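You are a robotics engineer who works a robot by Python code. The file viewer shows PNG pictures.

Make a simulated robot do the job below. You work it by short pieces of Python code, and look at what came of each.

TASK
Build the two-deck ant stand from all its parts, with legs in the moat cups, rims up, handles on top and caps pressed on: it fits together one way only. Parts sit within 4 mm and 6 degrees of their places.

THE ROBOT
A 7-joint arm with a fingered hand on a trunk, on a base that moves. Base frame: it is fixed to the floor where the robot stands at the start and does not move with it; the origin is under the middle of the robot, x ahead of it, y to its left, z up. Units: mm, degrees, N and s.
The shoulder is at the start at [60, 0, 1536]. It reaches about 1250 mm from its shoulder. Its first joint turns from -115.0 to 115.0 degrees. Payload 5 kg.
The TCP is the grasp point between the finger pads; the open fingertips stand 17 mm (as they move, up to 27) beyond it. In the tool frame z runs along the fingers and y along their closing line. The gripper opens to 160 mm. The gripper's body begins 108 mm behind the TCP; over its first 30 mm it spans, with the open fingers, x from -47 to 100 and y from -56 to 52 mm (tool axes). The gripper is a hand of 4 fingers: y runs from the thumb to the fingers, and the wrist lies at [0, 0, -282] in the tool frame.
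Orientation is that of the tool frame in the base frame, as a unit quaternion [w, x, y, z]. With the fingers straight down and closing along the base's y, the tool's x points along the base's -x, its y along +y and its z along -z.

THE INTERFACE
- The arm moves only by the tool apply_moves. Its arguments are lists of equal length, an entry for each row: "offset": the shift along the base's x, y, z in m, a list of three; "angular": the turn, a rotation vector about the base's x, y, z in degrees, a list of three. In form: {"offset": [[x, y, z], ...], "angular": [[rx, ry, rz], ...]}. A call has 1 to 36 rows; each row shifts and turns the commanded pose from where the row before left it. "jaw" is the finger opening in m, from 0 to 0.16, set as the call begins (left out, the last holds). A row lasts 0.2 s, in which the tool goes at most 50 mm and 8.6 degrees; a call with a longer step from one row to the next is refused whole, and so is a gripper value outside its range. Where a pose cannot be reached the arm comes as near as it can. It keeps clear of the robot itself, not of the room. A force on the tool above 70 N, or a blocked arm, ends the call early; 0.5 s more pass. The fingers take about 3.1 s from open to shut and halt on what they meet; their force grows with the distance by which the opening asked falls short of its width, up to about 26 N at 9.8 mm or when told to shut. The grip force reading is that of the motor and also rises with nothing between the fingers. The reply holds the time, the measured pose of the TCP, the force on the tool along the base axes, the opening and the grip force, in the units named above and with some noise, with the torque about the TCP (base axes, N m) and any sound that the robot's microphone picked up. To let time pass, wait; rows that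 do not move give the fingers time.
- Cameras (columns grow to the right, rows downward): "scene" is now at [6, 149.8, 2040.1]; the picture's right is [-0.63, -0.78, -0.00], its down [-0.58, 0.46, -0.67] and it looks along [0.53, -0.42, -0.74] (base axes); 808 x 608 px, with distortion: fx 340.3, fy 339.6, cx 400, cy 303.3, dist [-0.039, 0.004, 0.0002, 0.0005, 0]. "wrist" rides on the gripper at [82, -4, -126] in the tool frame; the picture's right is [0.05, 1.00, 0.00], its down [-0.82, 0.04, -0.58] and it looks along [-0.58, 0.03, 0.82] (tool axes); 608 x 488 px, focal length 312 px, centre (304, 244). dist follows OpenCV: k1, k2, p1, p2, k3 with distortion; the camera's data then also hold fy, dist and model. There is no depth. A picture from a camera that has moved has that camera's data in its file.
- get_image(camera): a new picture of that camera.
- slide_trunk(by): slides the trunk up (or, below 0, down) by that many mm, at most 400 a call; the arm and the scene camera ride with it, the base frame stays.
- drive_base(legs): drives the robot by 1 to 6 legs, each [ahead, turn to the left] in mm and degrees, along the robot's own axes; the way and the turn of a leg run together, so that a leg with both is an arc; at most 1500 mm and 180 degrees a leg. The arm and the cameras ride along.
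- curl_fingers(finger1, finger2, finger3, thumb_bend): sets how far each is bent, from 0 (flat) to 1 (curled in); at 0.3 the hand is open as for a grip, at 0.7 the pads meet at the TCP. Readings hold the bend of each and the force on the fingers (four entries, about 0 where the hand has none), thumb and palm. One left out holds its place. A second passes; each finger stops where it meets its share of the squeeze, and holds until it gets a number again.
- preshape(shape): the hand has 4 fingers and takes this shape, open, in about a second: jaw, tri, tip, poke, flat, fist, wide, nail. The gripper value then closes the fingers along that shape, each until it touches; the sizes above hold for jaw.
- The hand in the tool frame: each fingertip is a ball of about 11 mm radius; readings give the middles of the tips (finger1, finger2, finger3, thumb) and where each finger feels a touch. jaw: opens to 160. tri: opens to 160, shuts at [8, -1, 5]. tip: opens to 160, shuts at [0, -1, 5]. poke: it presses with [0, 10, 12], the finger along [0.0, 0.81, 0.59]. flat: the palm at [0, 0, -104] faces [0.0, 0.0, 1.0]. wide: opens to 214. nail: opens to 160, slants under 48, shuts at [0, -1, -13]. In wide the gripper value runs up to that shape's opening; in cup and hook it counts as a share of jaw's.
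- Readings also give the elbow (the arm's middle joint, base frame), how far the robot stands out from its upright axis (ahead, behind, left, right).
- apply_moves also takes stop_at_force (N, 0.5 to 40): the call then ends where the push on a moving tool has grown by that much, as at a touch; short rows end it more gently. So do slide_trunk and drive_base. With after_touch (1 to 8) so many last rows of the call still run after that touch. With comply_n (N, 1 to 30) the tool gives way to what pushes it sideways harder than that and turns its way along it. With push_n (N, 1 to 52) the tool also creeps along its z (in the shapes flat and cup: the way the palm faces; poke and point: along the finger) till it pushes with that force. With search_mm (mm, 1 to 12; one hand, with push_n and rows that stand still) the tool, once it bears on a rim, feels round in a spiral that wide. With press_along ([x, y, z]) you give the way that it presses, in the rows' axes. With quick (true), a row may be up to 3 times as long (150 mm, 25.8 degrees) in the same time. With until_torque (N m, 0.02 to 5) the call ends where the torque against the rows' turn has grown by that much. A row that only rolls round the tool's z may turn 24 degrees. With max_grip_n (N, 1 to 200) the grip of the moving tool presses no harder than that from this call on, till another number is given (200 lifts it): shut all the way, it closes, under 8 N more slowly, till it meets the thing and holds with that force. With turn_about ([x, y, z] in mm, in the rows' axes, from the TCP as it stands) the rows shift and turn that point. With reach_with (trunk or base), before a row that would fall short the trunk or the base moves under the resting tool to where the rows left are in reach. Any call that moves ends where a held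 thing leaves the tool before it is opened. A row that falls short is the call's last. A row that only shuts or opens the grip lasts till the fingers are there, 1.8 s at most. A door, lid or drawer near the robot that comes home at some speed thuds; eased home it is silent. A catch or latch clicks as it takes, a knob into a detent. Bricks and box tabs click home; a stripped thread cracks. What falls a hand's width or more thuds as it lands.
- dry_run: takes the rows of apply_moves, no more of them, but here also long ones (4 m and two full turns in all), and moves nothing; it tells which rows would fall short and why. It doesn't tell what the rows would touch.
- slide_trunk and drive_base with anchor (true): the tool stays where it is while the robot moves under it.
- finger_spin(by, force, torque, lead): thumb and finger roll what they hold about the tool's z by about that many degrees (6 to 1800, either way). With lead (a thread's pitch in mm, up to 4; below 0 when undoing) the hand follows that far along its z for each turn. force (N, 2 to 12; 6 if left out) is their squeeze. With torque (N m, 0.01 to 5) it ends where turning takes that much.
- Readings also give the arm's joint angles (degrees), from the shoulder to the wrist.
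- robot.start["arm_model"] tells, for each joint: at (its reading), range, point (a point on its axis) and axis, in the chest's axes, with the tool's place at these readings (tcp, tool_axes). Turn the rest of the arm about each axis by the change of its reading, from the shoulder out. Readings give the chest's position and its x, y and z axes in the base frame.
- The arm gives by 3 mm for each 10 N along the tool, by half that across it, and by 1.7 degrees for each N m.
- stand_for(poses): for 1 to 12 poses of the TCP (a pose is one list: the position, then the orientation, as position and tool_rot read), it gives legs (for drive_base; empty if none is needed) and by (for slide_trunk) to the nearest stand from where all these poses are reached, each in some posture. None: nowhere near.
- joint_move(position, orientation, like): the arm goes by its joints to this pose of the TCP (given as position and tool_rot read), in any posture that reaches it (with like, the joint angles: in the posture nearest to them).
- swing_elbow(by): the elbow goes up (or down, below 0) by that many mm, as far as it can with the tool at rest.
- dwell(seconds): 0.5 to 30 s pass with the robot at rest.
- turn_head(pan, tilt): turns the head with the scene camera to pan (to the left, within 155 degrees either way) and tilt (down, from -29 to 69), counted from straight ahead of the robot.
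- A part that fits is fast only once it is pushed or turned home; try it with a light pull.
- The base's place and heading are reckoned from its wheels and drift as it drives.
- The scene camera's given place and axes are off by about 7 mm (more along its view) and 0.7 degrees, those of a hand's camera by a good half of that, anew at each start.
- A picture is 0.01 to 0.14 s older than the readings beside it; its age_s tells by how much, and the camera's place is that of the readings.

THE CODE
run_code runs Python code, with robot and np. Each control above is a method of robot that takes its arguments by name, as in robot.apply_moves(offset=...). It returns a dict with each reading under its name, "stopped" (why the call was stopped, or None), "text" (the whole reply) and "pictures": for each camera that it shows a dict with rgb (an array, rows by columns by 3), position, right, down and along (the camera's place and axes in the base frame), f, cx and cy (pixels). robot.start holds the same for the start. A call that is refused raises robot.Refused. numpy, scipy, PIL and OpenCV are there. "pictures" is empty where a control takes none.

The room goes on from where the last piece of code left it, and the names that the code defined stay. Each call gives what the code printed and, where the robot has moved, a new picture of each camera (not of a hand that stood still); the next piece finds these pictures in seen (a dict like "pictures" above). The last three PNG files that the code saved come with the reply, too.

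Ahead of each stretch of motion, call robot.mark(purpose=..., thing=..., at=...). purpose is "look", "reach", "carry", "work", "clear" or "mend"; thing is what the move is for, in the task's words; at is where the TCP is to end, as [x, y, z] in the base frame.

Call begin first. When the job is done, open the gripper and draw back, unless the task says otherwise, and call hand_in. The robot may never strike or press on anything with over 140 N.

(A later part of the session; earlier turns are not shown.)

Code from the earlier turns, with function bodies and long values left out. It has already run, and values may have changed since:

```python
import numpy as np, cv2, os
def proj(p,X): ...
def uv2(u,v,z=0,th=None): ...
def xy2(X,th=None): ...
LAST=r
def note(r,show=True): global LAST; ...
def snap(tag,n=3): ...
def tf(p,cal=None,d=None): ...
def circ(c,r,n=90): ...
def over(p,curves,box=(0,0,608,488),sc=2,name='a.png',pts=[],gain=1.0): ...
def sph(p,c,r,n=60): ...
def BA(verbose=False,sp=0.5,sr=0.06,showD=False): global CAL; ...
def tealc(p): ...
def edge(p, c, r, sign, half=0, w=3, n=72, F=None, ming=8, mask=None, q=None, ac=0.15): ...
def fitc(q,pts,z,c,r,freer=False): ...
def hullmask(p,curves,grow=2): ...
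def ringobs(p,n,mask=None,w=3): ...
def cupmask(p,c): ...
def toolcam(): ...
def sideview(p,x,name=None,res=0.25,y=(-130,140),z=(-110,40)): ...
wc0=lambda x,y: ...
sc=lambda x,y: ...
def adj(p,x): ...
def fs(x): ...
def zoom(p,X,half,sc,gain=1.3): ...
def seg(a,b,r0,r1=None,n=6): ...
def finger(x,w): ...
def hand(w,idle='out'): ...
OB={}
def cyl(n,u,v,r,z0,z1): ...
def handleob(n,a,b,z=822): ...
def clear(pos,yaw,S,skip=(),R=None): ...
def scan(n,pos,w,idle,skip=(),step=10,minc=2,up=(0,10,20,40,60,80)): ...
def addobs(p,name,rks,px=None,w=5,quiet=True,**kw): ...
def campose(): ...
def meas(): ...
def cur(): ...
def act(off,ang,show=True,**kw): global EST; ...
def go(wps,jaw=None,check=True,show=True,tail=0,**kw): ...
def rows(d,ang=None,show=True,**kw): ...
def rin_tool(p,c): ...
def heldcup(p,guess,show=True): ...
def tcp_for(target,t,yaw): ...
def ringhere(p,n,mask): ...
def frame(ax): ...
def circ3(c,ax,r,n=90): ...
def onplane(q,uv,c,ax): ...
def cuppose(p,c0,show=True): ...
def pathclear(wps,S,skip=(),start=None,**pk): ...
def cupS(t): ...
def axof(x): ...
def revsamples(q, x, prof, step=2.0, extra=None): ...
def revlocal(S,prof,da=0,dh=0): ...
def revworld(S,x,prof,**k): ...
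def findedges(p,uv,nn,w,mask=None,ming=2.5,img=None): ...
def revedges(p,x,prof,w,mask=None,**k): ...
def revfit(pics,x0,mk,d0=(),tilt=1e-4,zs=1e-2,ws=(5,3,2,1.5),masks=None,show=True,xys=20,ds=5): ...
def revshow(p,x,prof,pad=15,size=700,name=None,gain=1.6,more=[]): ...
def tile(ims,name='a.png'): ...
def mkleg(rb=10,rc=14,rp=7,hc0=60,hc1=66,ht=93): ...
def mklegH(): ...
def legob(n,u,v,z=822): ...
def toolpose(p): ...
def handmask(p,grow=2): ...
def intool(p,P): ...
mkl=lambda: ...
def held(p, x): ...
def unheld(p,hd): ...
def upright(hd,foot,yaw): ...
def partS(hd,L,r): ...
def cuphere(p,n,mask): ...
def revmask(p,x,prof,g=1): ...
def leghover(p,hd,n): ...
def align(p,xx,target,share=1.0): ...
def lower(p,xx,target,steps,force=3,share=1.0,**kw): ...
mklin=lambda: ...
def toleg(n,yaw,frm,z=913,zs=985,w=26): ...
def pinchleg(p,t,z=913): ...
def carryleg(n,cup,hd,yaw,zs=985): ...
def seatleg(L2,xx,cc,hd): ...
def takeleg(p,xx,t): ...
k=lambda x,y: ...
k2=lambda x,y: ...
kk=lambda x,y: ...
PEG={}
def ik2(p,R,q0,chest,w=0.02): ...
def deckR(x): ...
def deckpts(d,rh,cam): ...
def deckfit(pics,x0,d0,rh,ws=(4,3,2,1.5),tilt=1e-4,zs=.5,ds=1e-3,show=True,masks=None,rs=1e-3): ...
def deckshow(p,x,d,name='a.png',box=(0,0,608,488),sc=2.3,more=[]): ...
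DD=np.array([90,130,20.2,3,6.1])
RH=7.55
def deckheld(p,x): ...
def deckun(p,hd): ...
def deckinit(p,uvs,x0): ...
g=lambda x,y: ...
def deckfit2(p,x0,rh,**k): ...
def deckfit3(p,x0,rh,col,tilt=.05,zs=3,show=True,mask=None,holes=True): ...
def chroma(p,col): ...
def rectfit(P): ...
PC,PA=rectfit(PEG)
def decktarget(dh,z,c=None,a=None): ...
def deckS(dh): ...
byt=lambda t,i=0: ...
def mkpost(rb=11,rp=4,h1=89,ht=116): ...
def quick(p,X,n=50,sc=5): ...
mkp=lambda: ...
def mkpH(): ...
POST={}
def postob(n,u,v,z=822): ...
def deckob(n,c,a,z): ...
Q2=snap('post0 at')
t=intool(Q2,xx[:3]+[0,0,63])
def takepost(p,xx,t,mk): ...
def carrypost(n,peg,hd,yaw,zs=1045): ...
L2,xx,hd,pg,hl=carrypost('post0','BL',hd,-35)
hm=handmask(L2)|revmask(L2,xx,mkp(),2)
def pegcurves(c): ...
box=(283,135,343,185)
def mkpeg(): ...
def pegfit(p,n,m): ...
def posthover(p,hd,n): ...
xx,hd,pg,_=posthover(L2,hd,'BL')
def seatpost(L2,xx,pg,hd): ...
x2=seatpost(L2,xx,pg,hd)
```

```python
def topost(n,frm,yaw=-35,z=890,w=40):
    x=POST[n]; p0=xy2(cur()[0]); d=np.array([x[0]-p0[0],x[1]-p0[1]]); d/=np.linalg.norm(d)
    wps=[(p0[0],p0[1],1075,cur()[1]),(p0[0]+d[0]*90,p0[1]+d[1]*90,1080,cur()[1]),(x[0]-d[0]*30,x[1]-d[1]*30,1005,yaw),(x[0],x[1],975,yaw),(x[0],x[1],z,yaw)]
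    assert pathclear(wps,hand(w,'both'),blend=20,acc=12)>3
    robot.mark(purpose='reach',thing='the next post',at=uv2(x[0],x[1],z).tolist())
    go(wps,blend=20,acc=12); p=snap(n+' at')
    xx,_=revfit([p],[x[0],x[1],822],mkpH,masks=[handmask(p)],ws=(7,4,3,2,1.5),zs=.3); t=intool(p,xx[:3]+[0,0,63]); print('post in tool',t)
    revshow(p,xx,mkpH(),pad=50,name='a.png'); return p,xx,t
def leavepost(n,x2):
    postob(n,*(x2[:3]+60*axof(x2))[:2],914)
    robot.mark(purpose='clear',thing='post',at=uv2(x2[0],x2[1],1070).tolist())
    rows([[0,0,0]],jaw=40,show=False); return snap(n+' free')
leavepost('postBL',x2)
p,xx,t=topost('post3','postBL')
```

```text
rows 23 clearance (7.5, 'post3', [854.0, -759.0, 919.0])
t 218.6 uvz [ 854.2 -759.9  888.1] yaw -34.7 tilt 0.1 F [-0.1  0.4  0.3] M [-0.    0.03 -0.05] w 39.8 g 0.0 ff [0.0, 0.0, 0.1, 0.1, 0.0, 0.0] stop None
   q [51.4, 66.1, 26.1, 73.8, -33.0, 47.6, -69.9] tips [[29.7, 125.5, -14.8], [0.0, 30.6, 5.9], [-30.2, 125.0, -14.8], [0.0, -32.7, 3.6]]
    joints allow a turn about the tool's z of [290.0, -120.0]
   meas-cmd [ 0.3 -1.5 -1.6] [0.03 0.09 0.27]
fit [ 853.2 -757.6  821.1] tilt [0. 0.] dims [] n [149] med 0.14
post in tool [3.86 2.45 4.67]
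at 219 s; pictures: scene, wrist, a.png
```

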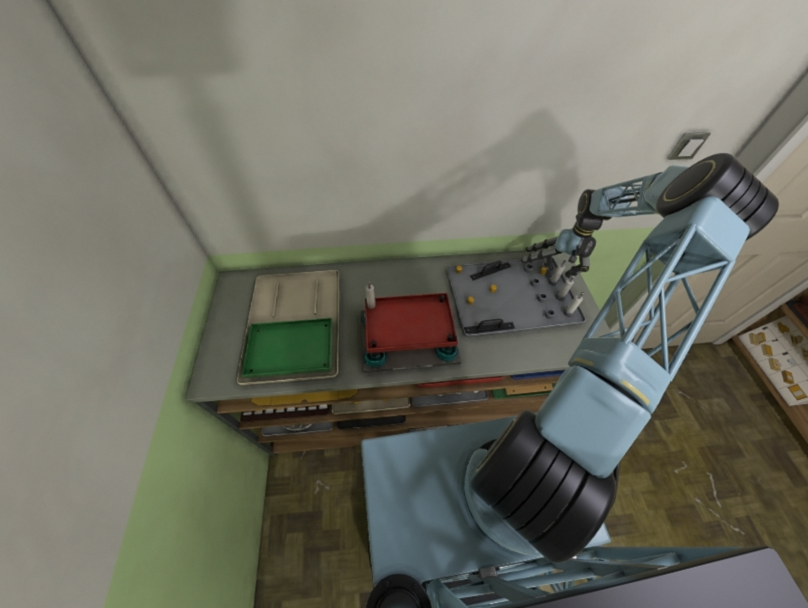

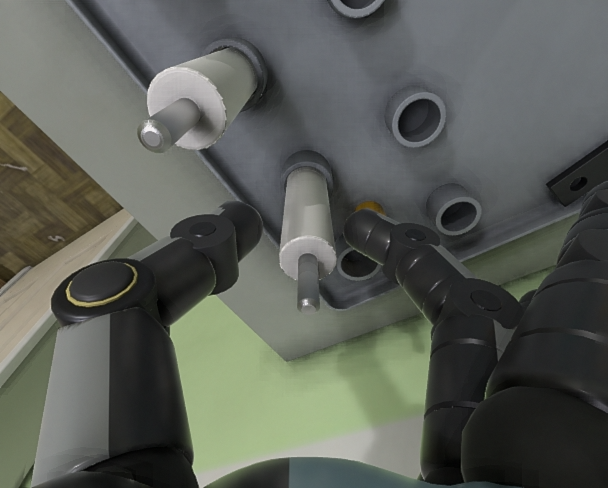

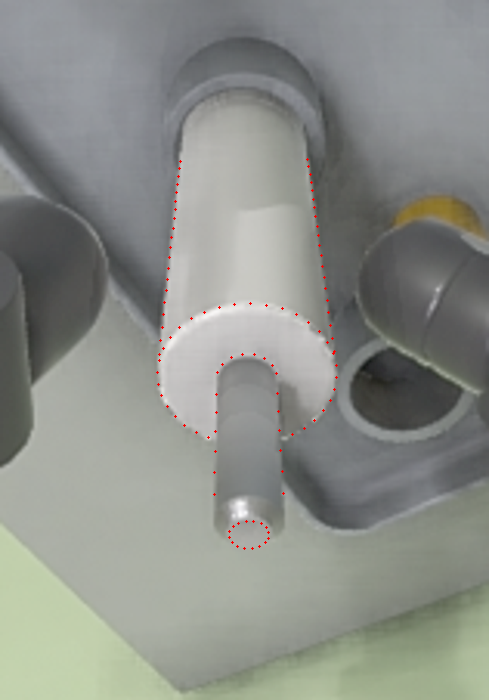

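```python
hd=takepost(p,xx,t,mkpH)
L2,xx,hd,pg,_=carrypost('post3','FL',hd,-35)
```

```text
t 221.5 uvz [ 853.2 -754.3  889.3] yaw -34.7 tilt 0.1 F [0.3 0.8 0.6] M [-0.    0.01  0.04] w 20.0 g 13.8 ff [0.0, 12.7, 0.1, 0.0, 12.6, 0.0] stop None
   q [51.3, 65.6, 25.9, 74.9, -33.0, 47.0, -69.4] tips [[30.0, 100.0, 2.1], [0.1, 17.8, 5.6], [-30.0, 101.2, 1.7], [-0.4, -23.5, 4.0]]
    mean force [0.02, -0.22, 0.02]
    touch [None, [-0.2, 9.8, 6.8], None, [0.3, -13.3, 3.8]]
    joints allow a turn about the tool's z of [290.0, -120.0]
   meas-cmd [ 0.3  0.9 -0.1] [-0.    0.03  0.04]
fit [ 854.2 -757.6  821.9] tilt [0. 1.] dims [] n [121] med 0.27
[-2.25 -1.13 68.75] [-1.64 -0.24  5.76]
rows 22 clearance (19.0, 'postBL', [651.0, -186.0, 1045.0])
t 226.5 uvz [ 617.2  -92.5 1028.6] yaw -34.8 tilt 0.8 F [-0.4  0.1 -0.6] M [-0.   -0.02 -0.02] w 20.0 g 14.4 ff [0.0, 12.3, 0.0, 0.1, 12.3, 0.0] stop None
   q [1.7, 28.9, 28.7, 131.5, -30.7, 25.6, -1.2] tips [[30.4, 95.6, 4.3], [0.1, 17.8, 5.6], [-30.3, 99.4, 3.3], [-0.4, -23.5, 4.0]]
    touch [None, [-0.3, 11.0, 6.3], None, [-0.2, -13.2, 4.1]]
    joints allow a turn about the tool's z of [260.0, -210.0]
   meas-cmd [-0.6 -0.3  0.7] [-0.22 -0.    0.1 ]
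fit [616.3 -95.2 963. ] tilt [1.  0.2] dims [] n [172] med 0.15
foot in tool [-0.48 -1.63 67.23] grip [-0.83 -0.12  4.25]
fit [618.6 -93.6 913.8] tilt [-0. -0.] dims [] n [31] med 0.15
peg [618.63 -93.64 913.8 ] map [618.76 -94.18 934.01] corr [  2.31   1.54 -49.23]
at 226 s; pictures: scene, wrist, a.png
```

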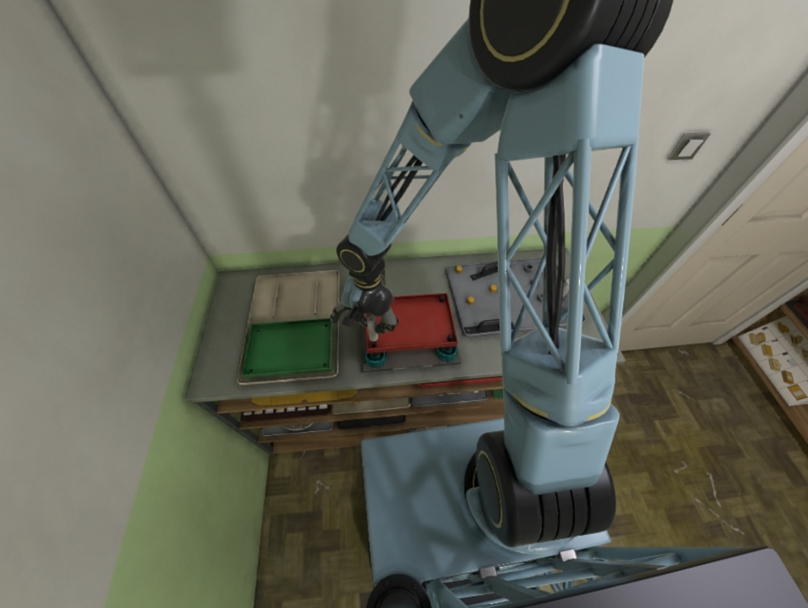

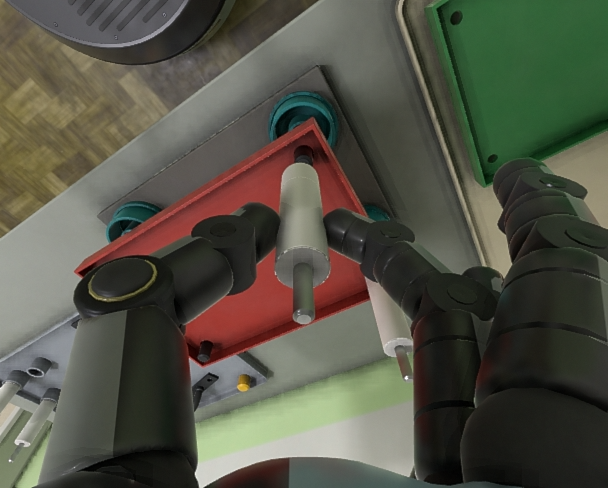

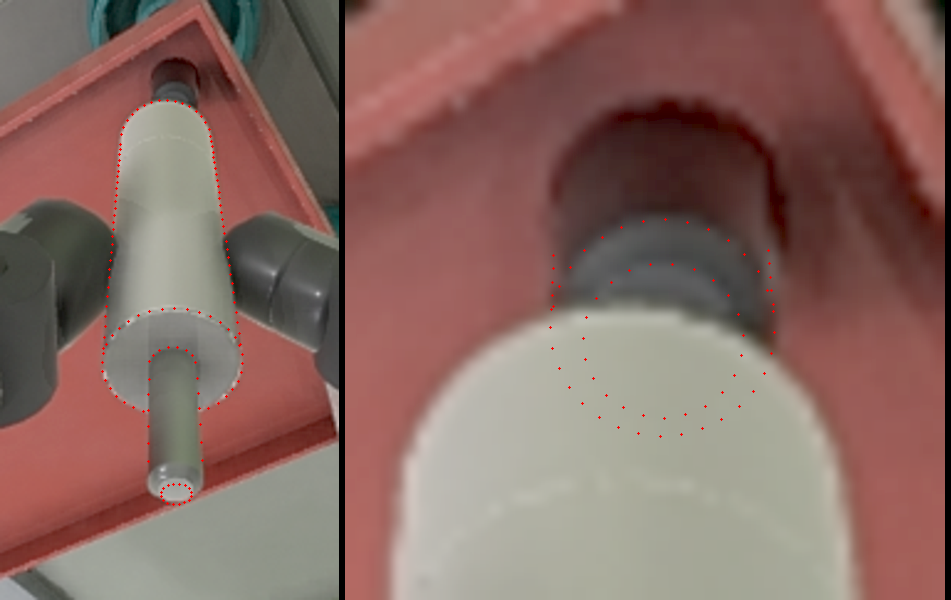

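```python
GP1=L2
x2=seatpost(L2,xx,pg,hd)
assert x2[2]<917
leavepost('postFL',x2)
POST['post2'][:2]+=[-0.5,1.0]
p,xx,t=topost('post2','postFL')
```

```text
align [1.12 1.26 0.  ] [ 0.23 -1.02  0.  ]
t 230.1 uvz [619.  -89.8 980.5] yaw -35.0 tilt 1.5 F [-0.7 -0.2  1.3] M [-0.04 -0.03  0.  ] w 20.2 g 14.1 ff [0.0, 13.0, 0.0, 0.1, 13.7, 0.0] stop stopped in row 13: the force on the tool changed by as much as was asked; the commanded pose now lies on the row's line, as far along as the tool got
   q [-4.7, 33.6, 21.4, 131.7, -36.1, 18.6, 3.9] tips [[30.4, 95.6, 4.3], [0.1, 17.8, 5.6], [-30.3, 99.4, 3.3], [-0.7, -23.0, 2.1]]
    touch [None, [0.2, 10.2, 5.8], None, [0.1, -12.7, 3.4]]
    joints allow a turn about the tool's z of [270.0, -210.0]
    stopped in row 13 the force on the tool changed by as much as was asked; the commanded pose now lies on the row's line, as far along as the tool got
fit [618.6 -91.5 915.2] tilt [0.3 0.4] dims [] n [166] med 0.15
rows 23 clearance (8.0, 'post2', [783.0, -758.0, 913.0])
t 236.9 uvz [ 782.2 -757.2  889.9] yaw -34.9 tilt 0.0 F [-0.1  0.9 -0.9] M [0.01 0.01 0.04] w 40.5 g 0.0 ff [0.0, 0.0, 0.1, 0.0, 0.0, 0.1] stop None
   q [55.3, 60.6, 24.0, 86.3, -33.3, 40.3, -69.5] tips [[30.6, 124.8, -14.9], [-0.1, 31.2, 6.0], [-30.1, 122.7, -13.0], [-0.4, -32.8, 3.6]]
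    joints allow a turn about the tool's z of [300.0, -120.0]
   meas-cmd [-0.6 -0.5  0.5] [-0.01  0.01  0.05]
fit [ 784.2 -757.9  822. ] tilt [0. 0.] dims [] n [154] med 0.2
post in tool [-0.95  2.09  6.05]
at 237 s; pictures: scene, wrist, b.png, a.png
```

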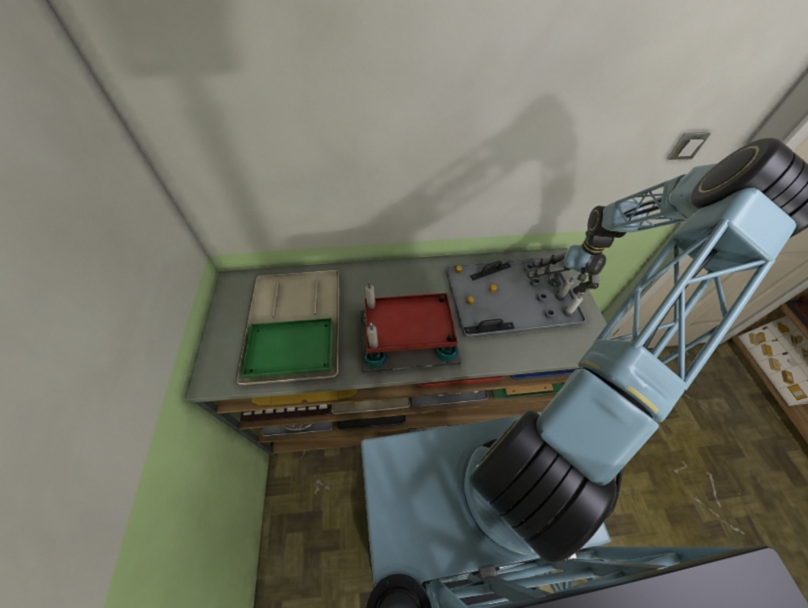

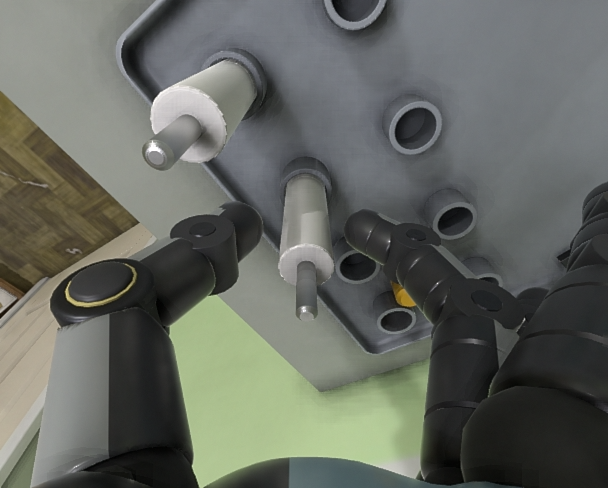

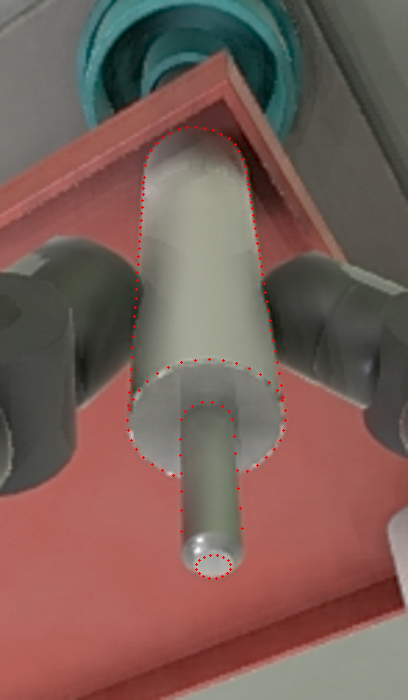

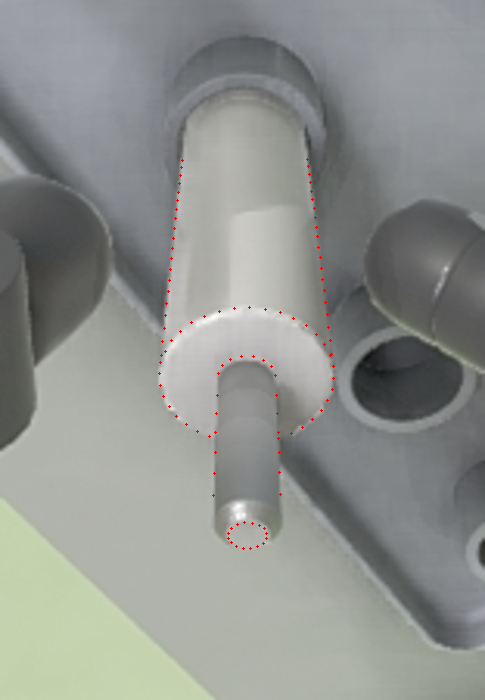

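```python
hd=takepost(p,xx,t,mkpH)
L2,xx,hd,pg,_=carrypost('post2','BR',hd,-35)
```

```text
t 240.1 uvz [ 784.  -756.3  889.1] yaw -34.9 tilt 0.1 F [-0.6 -0.3  0.2] M [-0.03 -0.01  0.04] w 19.8 g 13.8 ff [0.0, 12.7, 0.0, 0.1, 12.7, 0.0] stop None
   q [55.0, 60.7, 24.0, 86.1, -33.3, 40.4, -69.3] tips [[30.4, 97.6, 3.6], [-0.3, 19.4, 6.1], [-30.0, 102.9, 0.9], [-0.6, -22.5, 4.0]]
    mean force [-0.12, -0.01, 0.18]
    touch [None, [0.4, 11.3, 5.9], None, [0.3, -12.2, 4.9]]
    joints allow a turn about the tool's z of [300.0, -120.0]
   meas-cmd [-0.2 -0.4 -0.3] [-0.06 -0.05  0.02]
fit [ 785.1 -759.5  822. ] tilt [0.1 2. ] dims [] n [115] med 0.24
[-0.94 -1.47 68.05] [0.   0.42 5.09]
rows 16 clearance (24.0, 'legBR', [753.0, -317.0, 1028.0])
t 243.8 uvz [ 751.7 -315.  1027.6] yaw -35.2 tilt 1.9 F [-0.3  0.2 -0.8] M [ 0.02 -0.   -0.03] w 19.8 g 13.8 ff [0.0, 12.6, 0.0, 0.0, 12.6, 0.0] stop None
   q [28.6, 35.3, 29.4, 118.9, -28.3, 32.1, -32.4] tips [[29.9, 93.7, 3.9], [-0.3, 19.4, 6.1], [-30.0, 100.7, 3.2], [-0.6, -22.5, 4.0]]
    touch [None, [-0.2, 10.8, 5.7], None, [0.5, -12.0, 4.0]]
    joints allow a turn about the tool's z of [290.0, -170.0]
   meas-cmd [-0.9  0.4  0.6] [-0.11 -0.27 -0.33]
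fit [ 752.2 -316.3  961.8] tilt [ 0.8 -0.1] dims [] n [171] med 0.2
foot in tool [ 0.4  -1.88 67.86] grip [0.25 0.44 4.9 ]
fit [ 754.1 -316.1  913.8] tilt [ 0. -0.] dims [] n [22] med 0.13
peg [ 754.15 -316.06  913.8 ] map [ 753.47 -316.01  933.91] corr [  1.99   0.26 -47.97]
at 244 s; pictures: scene, wrist, a.png
```

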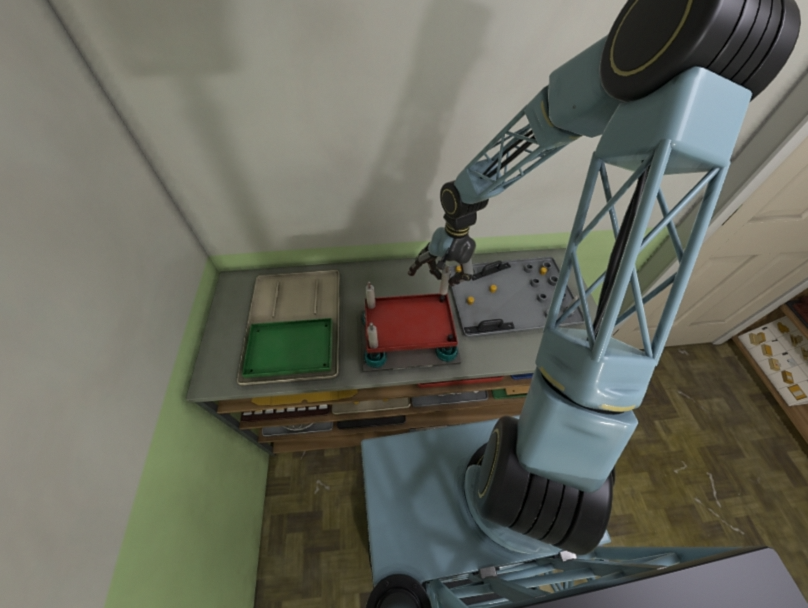

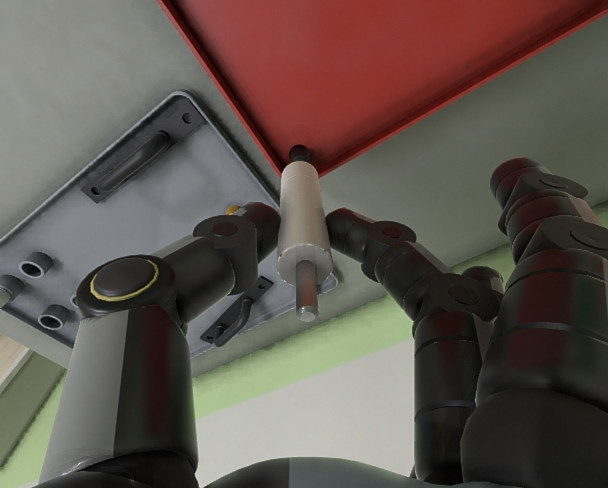

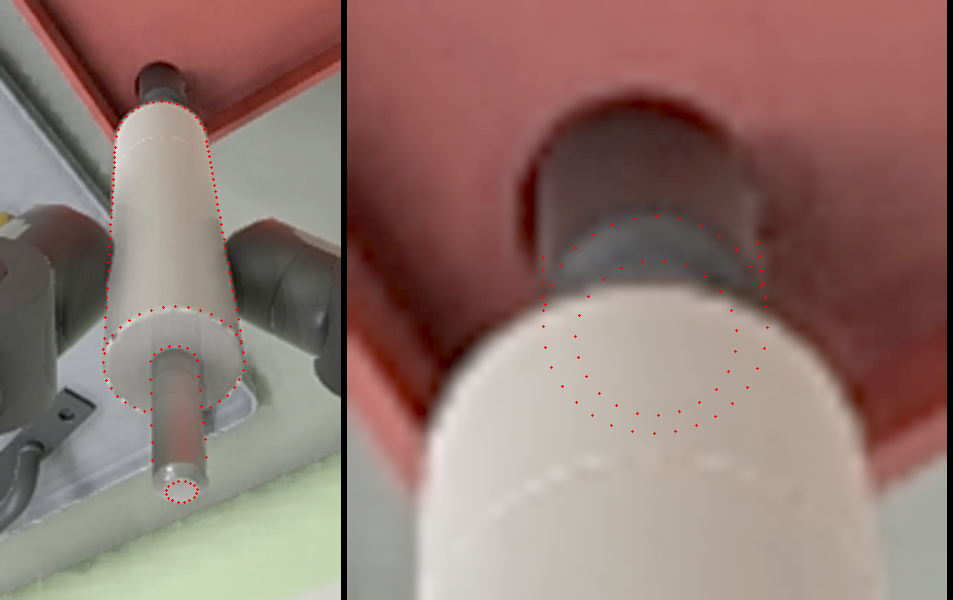

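```python
x2=seatpost(L2,xx,pg,hd)
assert x2[2]<917
leavepost('postBR',x2)
x_,_=revfit([byt('post2 at')],[714.8,-759,822],mkpH,ws=(8,5,3,2,1.5),zs=.3); POST['post1']=x_; postob('post1',*x_[:2])
p,xx,t=topost('post1','postBR')
```

```text
align [1.09 0.44 0.01] [-0.15 -0.76  0.  ]
t 247.4 uvz [ 754.6 -315.1  980.9] yaw -35.2 tilt 2.2 F [-0.1  0.6  1.4] M [ 0.02 -0.01  0.  ] w 19.8 g 13.9 ff [0.0, 13.1, 0.0, 0.1, 13.3, 0.1] stop stopped in row 14: the force on the tool changed by as much as was asked; the commanded pose now lies on the row's line, as far along as the tool got
   q [25.1, 39.6, 25.0, 118.9, -31.6, 26.9, -29.7] tips [[29.9, 93.7, 3.9], [-0.3, 19.4, 6.1], [-30.0, 100.7, 3.2], [-0.6, -22.5, 4.0]]
    touch [None, [-0.1, 11.0, 6.2], None, [0.1, -12.2, 4.3]]
    joints allow a turn about the tool's z of [290.0, -170.0]
    stopped in row 14 the force on the tool changed by as much as was asked; the commanded pose now lies on the row's line, as far along as the tool got
fit [ 755.1 -314.2  912.9] tilt [0.2 0. ] dims [] n [171] med 0.23
fit [ 715.1 -758.5  822.7] tilt [ 0. -0.] dims [] n [154] med 0.21
rows 18 clearance (6.8, 'postBR', [755.0, -315.0, 983.0])
t 253.2 uvz [ 716.3 -760.2  891.1] yaw -35.0 tilt 0.2 F [-0.4  0.6 -0.3] M [-0.03 -0.    0.02] w 41.2 g 0.0 ff [0.1, 0.0, 0.0, 0.0, 0.1, 0.0] stop None
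   q [58.9, 56.6, 22.2, 95.4, -33.6, 34.6, -70.8] tips [[29.6, 124.9, -15.1], [-0.3, 30.7, 5.7], [-29.8, 124.3, -14.9], [-0.7, -32.3, 3.9]]
    joints allow a turn about the tool's z of [310.0, -120.0]
   meas-cmd [ 0.7 -1.2  0.8] [ 0.06 -0.16  0.08]
fit [ 714.1 -756.7  821.2] tilt [-0. -0.] dims [] n [154] med 0.17
post in tool [2.3  1.48 6.21]
at 253 s; pictures: scene, wrist, b.png, a.png
```

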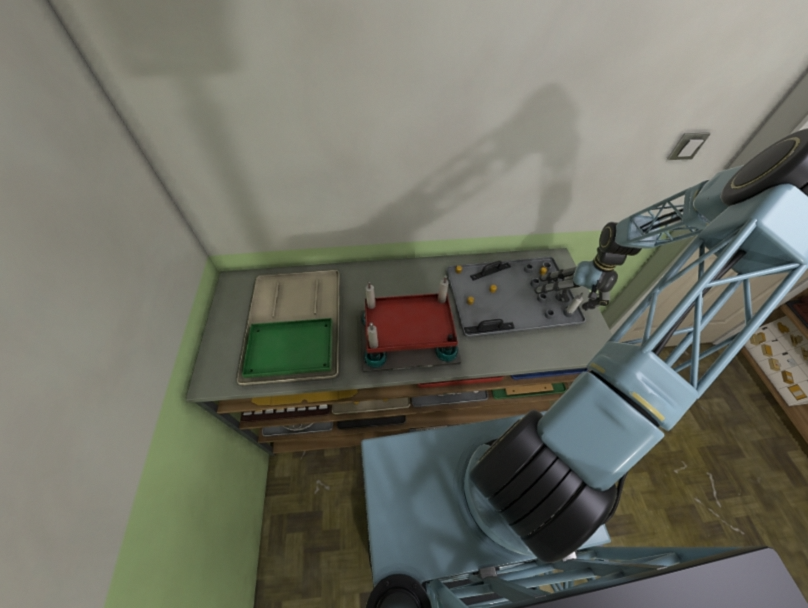

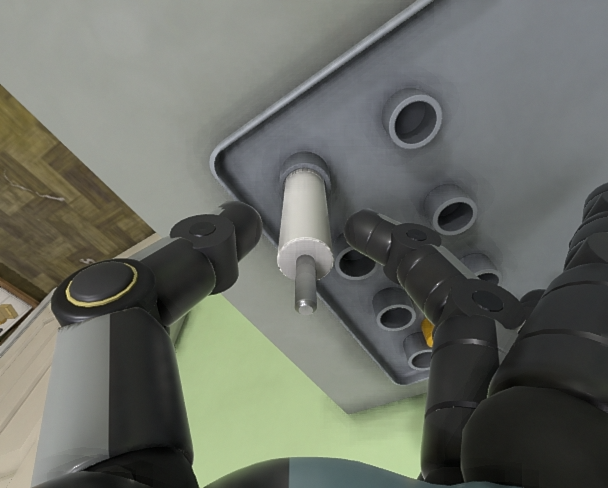

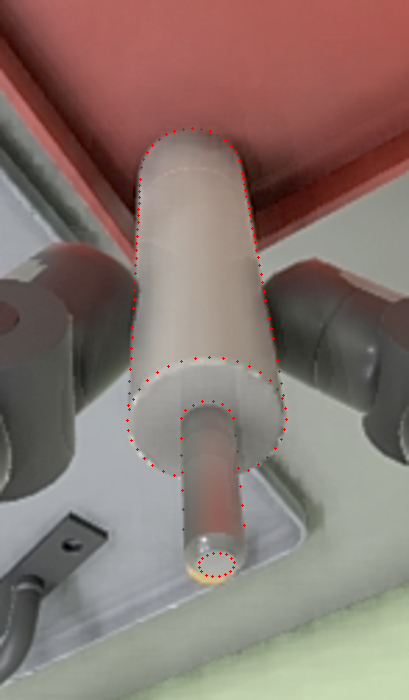

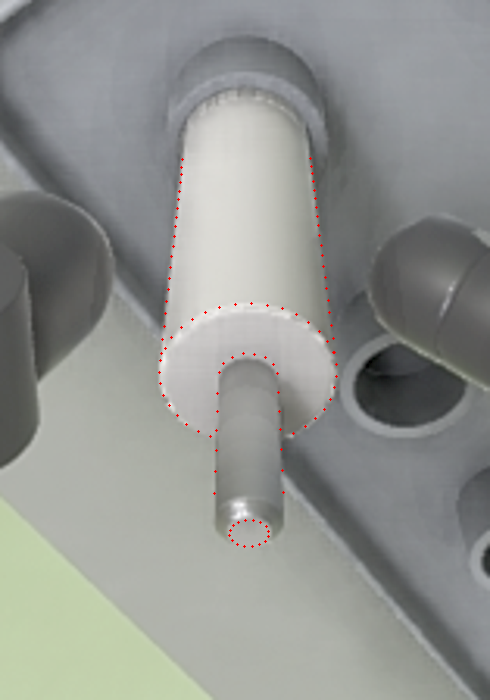

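```python
hd=takepost(p,xx,t,mkpH)
L2,xx,hd,pg,_=carrypost('post1','FR',hd,-35)
```

```text
t 256.2 uvz [ 715.7 -754.8  890. ] yaw -35.0 tilt 0.2 F [-0.6 -0.8  0.1] M [0.01 0.01 0.01] w 18.9 g 13.9 ff [0.0, 13.3, 0.0, 0.0, 13.3, 0.1] stop None
   q [58.6, 56.4, 22.1, 96.0, -33.6, 34.2, -70.4] tips [[29.8, 95.7, 4.0], [0.0, 20.7, 5.7], [-31.2, 100.2, 2.5], [-0.8, -20.8, 4.3]]
    mean force [0.14, -0.03, 0.04]
    touch [None, [0.4, 12.4, 6.3], None, [-0.1, -10.9, 4.5]]
    joints allow a turn about the tool's z of [310.0, -120.0]
   meas-cmd [ 0.4  0.3 -0.1] [ 0.04 -0.04 -0.02]
fit [ 716.2 -755.7  821.2] tilt [-1.3 -0.4] dims [] n [55] med 0.37
[-0.53  0.41 69.92] [ 0.19 -0.54  6.93]
rows 17 clearance (21.4, 'postBR', [635.0, -404.0, 1045.0])
t 260.0 uvz [ 612.2 -314.  1028.6] yaw -35.0 tilt 1.0 F [-0.1 -0.1 -0.4] M [-0.04 -0.05 -0.02] w 19.0 g 14.3 ff [0.1, 13.1, 0.1, 0.0, 13.1, 0.0] stop None
   q [27.2, 25.7, 26.5, 137.3, -30.5, 23.5, -27.6] tips [[29.9, 94.7, 4.4], [0.0, 20.7, 5.7], [-30.6, 98.4, 3.8], [-0.8, -20.8, 4.3]]
    touch [None, [-0.3, 11.8, 6.4], None, [0.1, -11.5, 3.8]]
    joints allow a turn about the tool's z of [290.0, -180.0]
   meas-cmd [-2. -1. -1.] [-0.13  0.05 -0.01]
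fit [ 610.5 -316.3  963.4] tilt [0.9 3.5] dims [] n [130] med 0.18
foot in tool [-0.12 -1.81 66.03] grip [2.01 0.71 3.11]
fit [ 613.  -313.   913.8] tilt [-0. -0.] dims [] n [36] med 0.1
peg [ 613.04 -313.05  913.8 ] map [ 613.95 -313.42  933.96] corr [  2.49   3.22 -49.55]
at 260 s; pictures: scene, wrist, a.png
```

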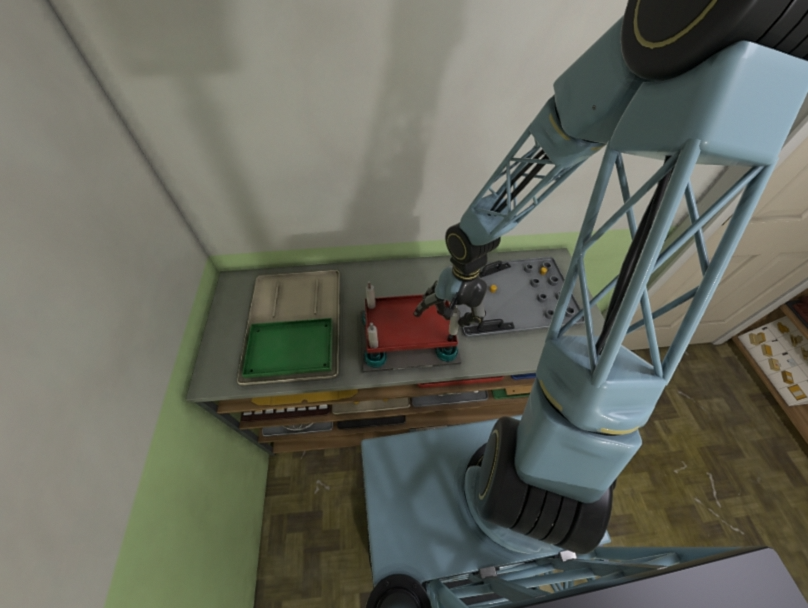

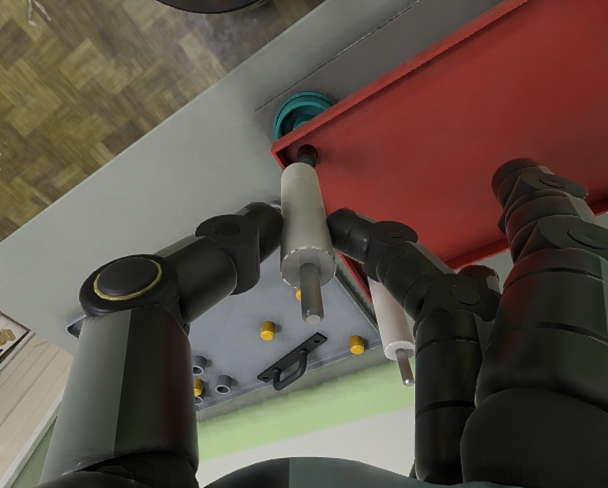

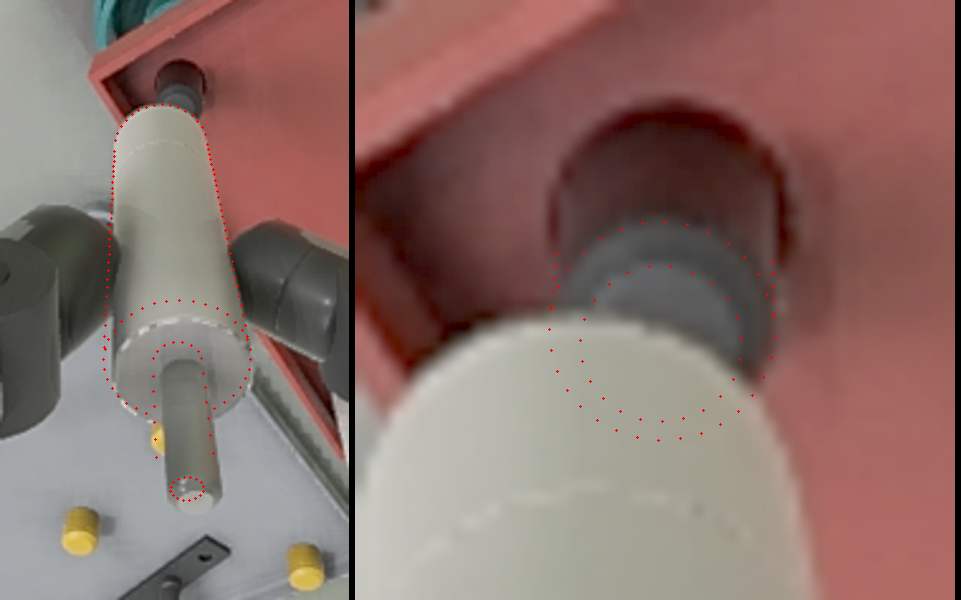

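```python
a_=np.array([0,3.4,-63.]); hd0=(np.array([0,-2.0,68.]),a_/np.linalg.norm(a_))
xx,hd,pg,_=posthover(L2,hd0,'FR')
```

```text
fit [ 610.8 -316.7  961.5] tilt [3.2 2.9] dims [] n [175] med 0.17
foot in tool [-0.6  -1.94 67.87] grip [-0.95  1.51  4.96]
fit [ 613.1 -313.   913.8] tilt [-0. -0.] dims [] n [34] med 0.09
peg [ 613.06 -313.03  913.8 ] map [ 613.95 -313.42  933.96] corr [  2.23   3.63 -47.71]
at 260 s; pictures: a.png
```

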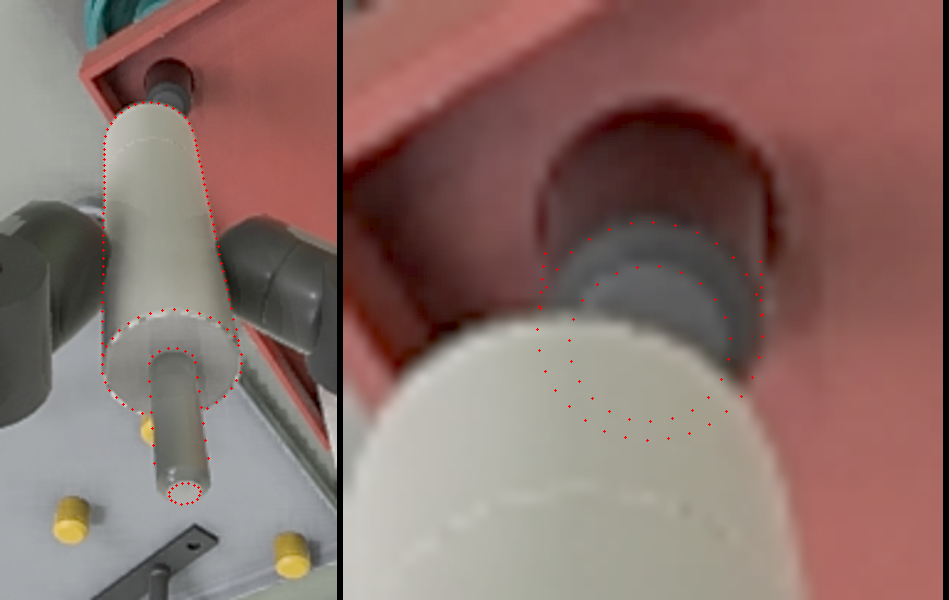

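```python
d,k=align(L2,xx,pg); rows([d/2+[0,0,-1],d/2+[0,0,-1]],[k/2,k/2]); L2=snap('post hover2'); xx,hd,pg,_=posthover(L2,hd,'FR')
assert np.linalg.norm((pg-xx)[:2])<2.5
x2=seatpost(L2,xx,pg,hd)
```

```text
t 260.7 uvz [ 611.7 -313.9 1027.3] yaw -35.0 tilt 3.2 F [ 0.1 -0.4 -0.2] M [-0.02  0.   -0.02] w 19.0 g 13.8 ff [0.1, 13.1, 0.0, 0.0, 13.1, 0.1] stop None
   q [30.8, 25.1, 27.9, 139.6, -29.8, 18.0, -30.0] tips [[29.9, 94.7, 4.4], [0.0, 20.7, 5.7], [-30.6, 98.4, 3.8], [-0.8, -20.8, 4.3]]
    touch [None, [-0.2, 12.2, 5.4], None, [0.2, -11.1, 4.2]]
    joints allow a turn about the tool's z of [300.0, -180.0]
   meas-cmd [-0.8 -0.7 -0.7] [-0.09 -0.07 -0.07]
fit [ 612.6 -313.4  958.5] tilt [-0.2 -0.1] dims [] n [175] med 0.17
foot in tool [-0.59 -1.97 67.87] grip [-0.99  1.49  4.96]
fit [ 615.1 -313.7  913.8] tilt [ 0. -0.] dims [] n [14] med 0.18
peg [ 615.13 -313.69  913.8 ] map [ 613.95 -313.42  933.96] corr [  2.54  -0.32 -44.71]
Traceback (most recent call last):
  File "code88", line 3, in <module>
    assert np.linalg.norm((pg-xx)[:2])<2.5
           ^^^^^^^^^^^^^^^^^^^^^^^^^^^^^^^
AssertionError
at 261 s; pictures: scene, wrist, a.png
```

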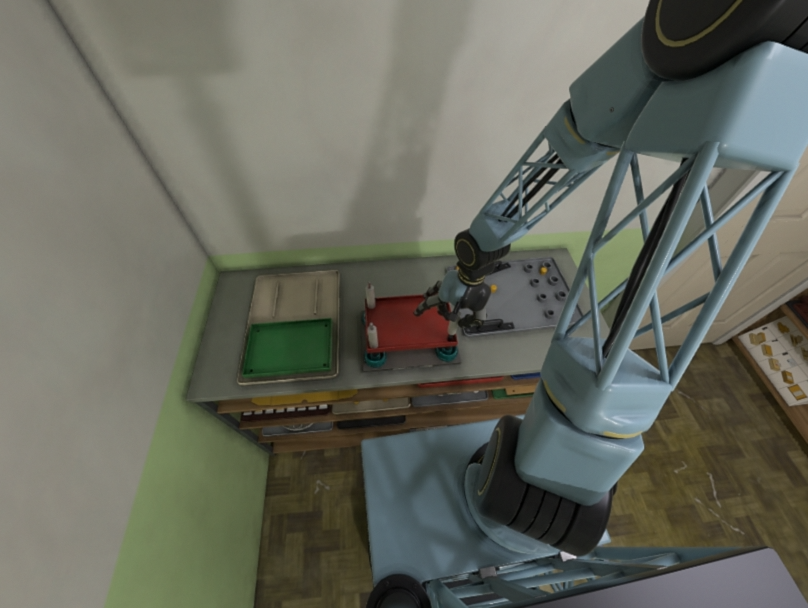

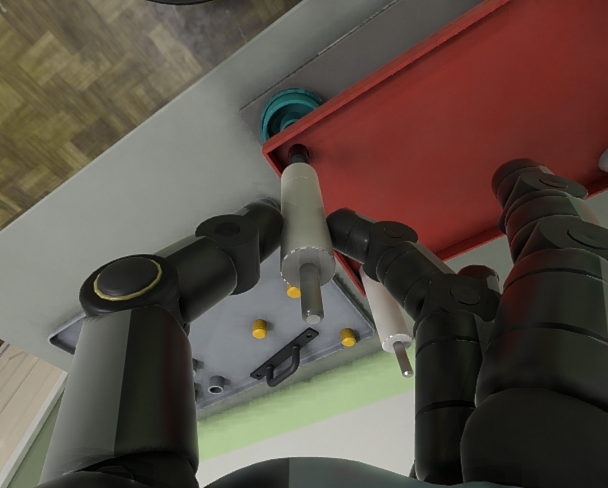

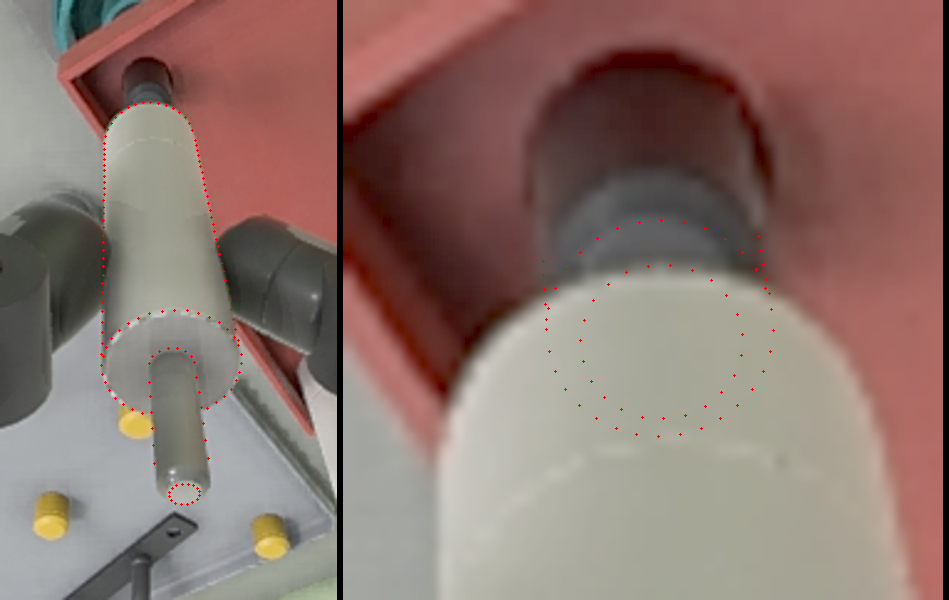

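```python
PEG['FR'][:2]=[612.6,-312.4]
xx,hd,pg,_=posthover(L2,hd,'FR')
assert np.linalg.norm((pg-xx)[:2])<1.8
x2=seatpost(L2,xx,pg,hd)
```

```text
fit [ 612.6 -313.4  958.5] tilt [-0.2 -0.1] dims [] n [175] med 0.17
foot in tool [-0.59 -1.97 67.87] grip [-0.99  1.49  4.96]
fit [ 612.5 -312.4  913.8] tilt [-0. -0.] dims [] n [34] med 0.14
peg [ 612.53 -312.41  913.8 ] map [ 612.6  -312.4   933.96] corr [ -0.06   0.96 -44.71]
align [0.13 1.03 0.01] [-0.05  0.16  0.  ]
t 264.4 uvz [ 612.3 -312.7  981.3] yaw -35.0 tilt 3.2 F [-0.1  0.3  2.2] M [-0.    0.03 -0.03] w 18.9 g 14.0 ff [0.0, 13.8, 0.0, 0.1, 13.8, 0.0] stop stopped in row 15: the force on the tool changed by as much as was asked; the commanded pose now lies on the row's line, as far along as the tool got
   q [22.1, 30.4, 18.4, 139.4, -35.2, 11.5, -24.8] tips [[29.9, 94.7, 4.4], [0.0, 20.7, 5.7], [-30.6, 98.4, 3.8], [-0.8, -20.8, 4.3]]
    touch [None, [0.3, 11.3, 6.2], None, [0.1, -10.2, 2.8]]
    joints allow a turn about the tool's z of [300.0, -180.0]
    stopped in row 15 the force on the tool changed by as much as was asked; the commanded pose now lies on the row's line, as far along as the tool got
fit [ 614.5 -311.4  913.7] tilt [-0.1  0.1] dims [] n [172] med 0.22
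at 264 s; pictures: scene, wrist, a.png, b.png
```

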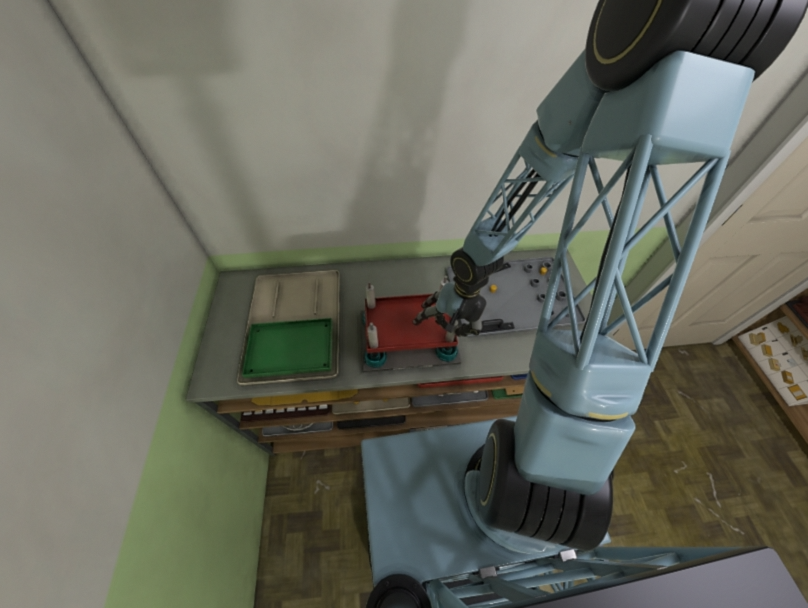

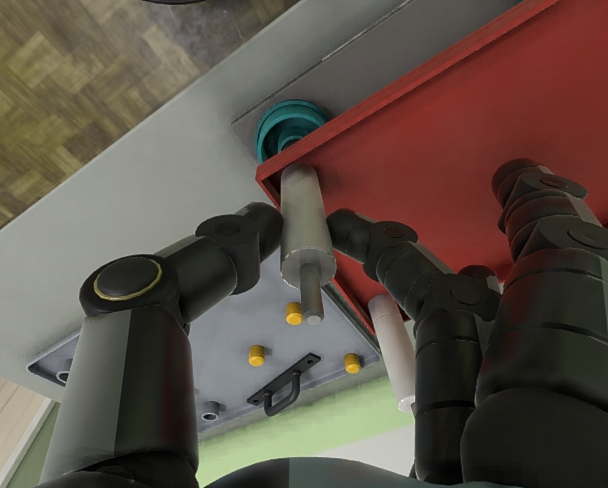

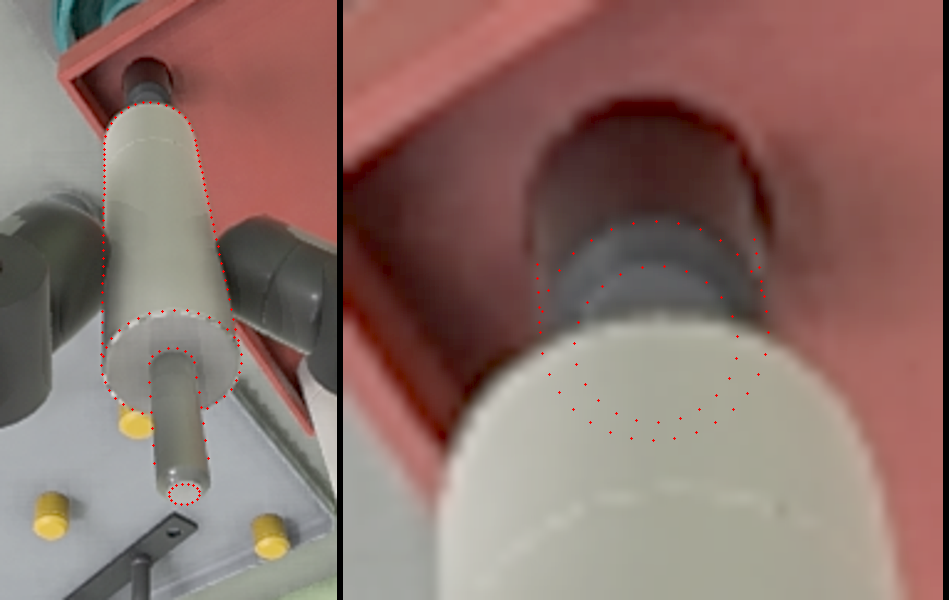

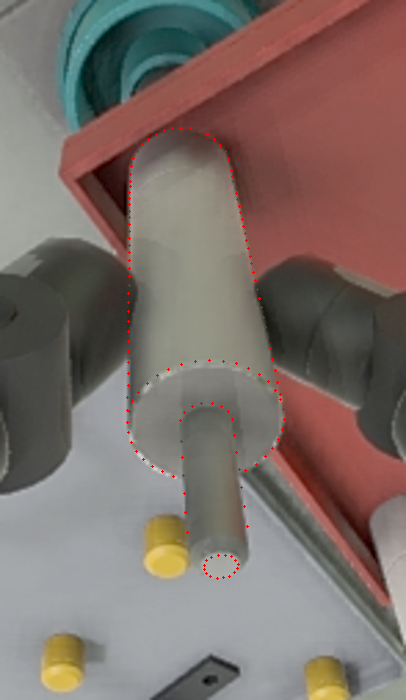

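```python
leavepost('postFR',x2)
note(robot.slide_trunk(by=100),False); EST=None
wps=[(650,-210,1115,-65),(690,-85,1125,-91)]
assert pathclear(wps,hand(40,'both'),blend=40)>5
robot.mark(purpose='reach',thing='the green upper deck',at=uv2(686,168,950).tolist())
go(wps,blend=40,acc=14); M0=snap('pins')
note(robot.preshape(shape='jaw'),False); M1=snap('pins2')
PIN={}; ims=[]
for n in('FL','BL','FR','BR'):
    x_,_=revfit([M0,M1],[*OB['post'+n][0][:2],914],mkp,masks=[handmask(M0),handmask(M1)],ws=(5,3,2,1.5),zs=.3,tilt=.01); PIN[n]=x_[:3]+116*axof(x_); print(n,PIN[n]); ims.append(revshow(M1,x_,mkp(),size=370))
tile(ims); rectfit(PIN)
```

```text
rows 9 clearance (38.5, 'postFR', [616.0, -302.0, 1084.0])
t 270.4 uvz [ 690.8  -84.2 1126.1] yaw -91.1 tilt 0.2 F [ 0.  -0.9 -0.9] M [-0.02  0.01  0.01] w 39.7 g 0.0 ff [0.0, 0.1, 0.0, 0.0, 0.1, 0.0] stop None
   q [-13.8, 31.2, 8.8, 121.3, -9.7, 28.3, 32.6] tips [[30.0, 125.6, -14.6], [-0.6, 31.4, 6.1], [-30.0, 119.2, -9.7], [-0.4, -32.8, 3.5]]
    joints allow a turn about the tool's z of [210.0, -250.0]
   meas-cmd [ 0.2 -0.3  1.6] [-0.18  0.18 -0.01]
fit [618.3 -93.5 914. ] tilt [ 0.2 -0.3] dims [] n [207, 207] med 0.35
FL [ 618.82  -94.02 1029.97]
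fit [758.2 -94.6 916.6] tilt [ 0.5 -0.7] dims [] n [203, 201] med 0.16
BL [ 759.13  -95.96 1032.63]
fit [ 611.7 -317.9  909.9] tilt [ 0.  -0.5] dims [] n [207, 206] med 0.23
FR [ 611.75 -318.94 1025.92]
fit [ 753.6 -317.   914. ] tilt [ 0.1 -0.1] dims [] n [207, 204] med 0.25
BR [ 753.9  -317.18 1030.02]
rect [ 685.9  -206.53] -1.1361338134597974 [[0.7, 1.1], [1.1, 2.0], [-2.0, -3.8], [0.2, 0.7]]
at 271 s; pictures: scene, wrist, a.png
```

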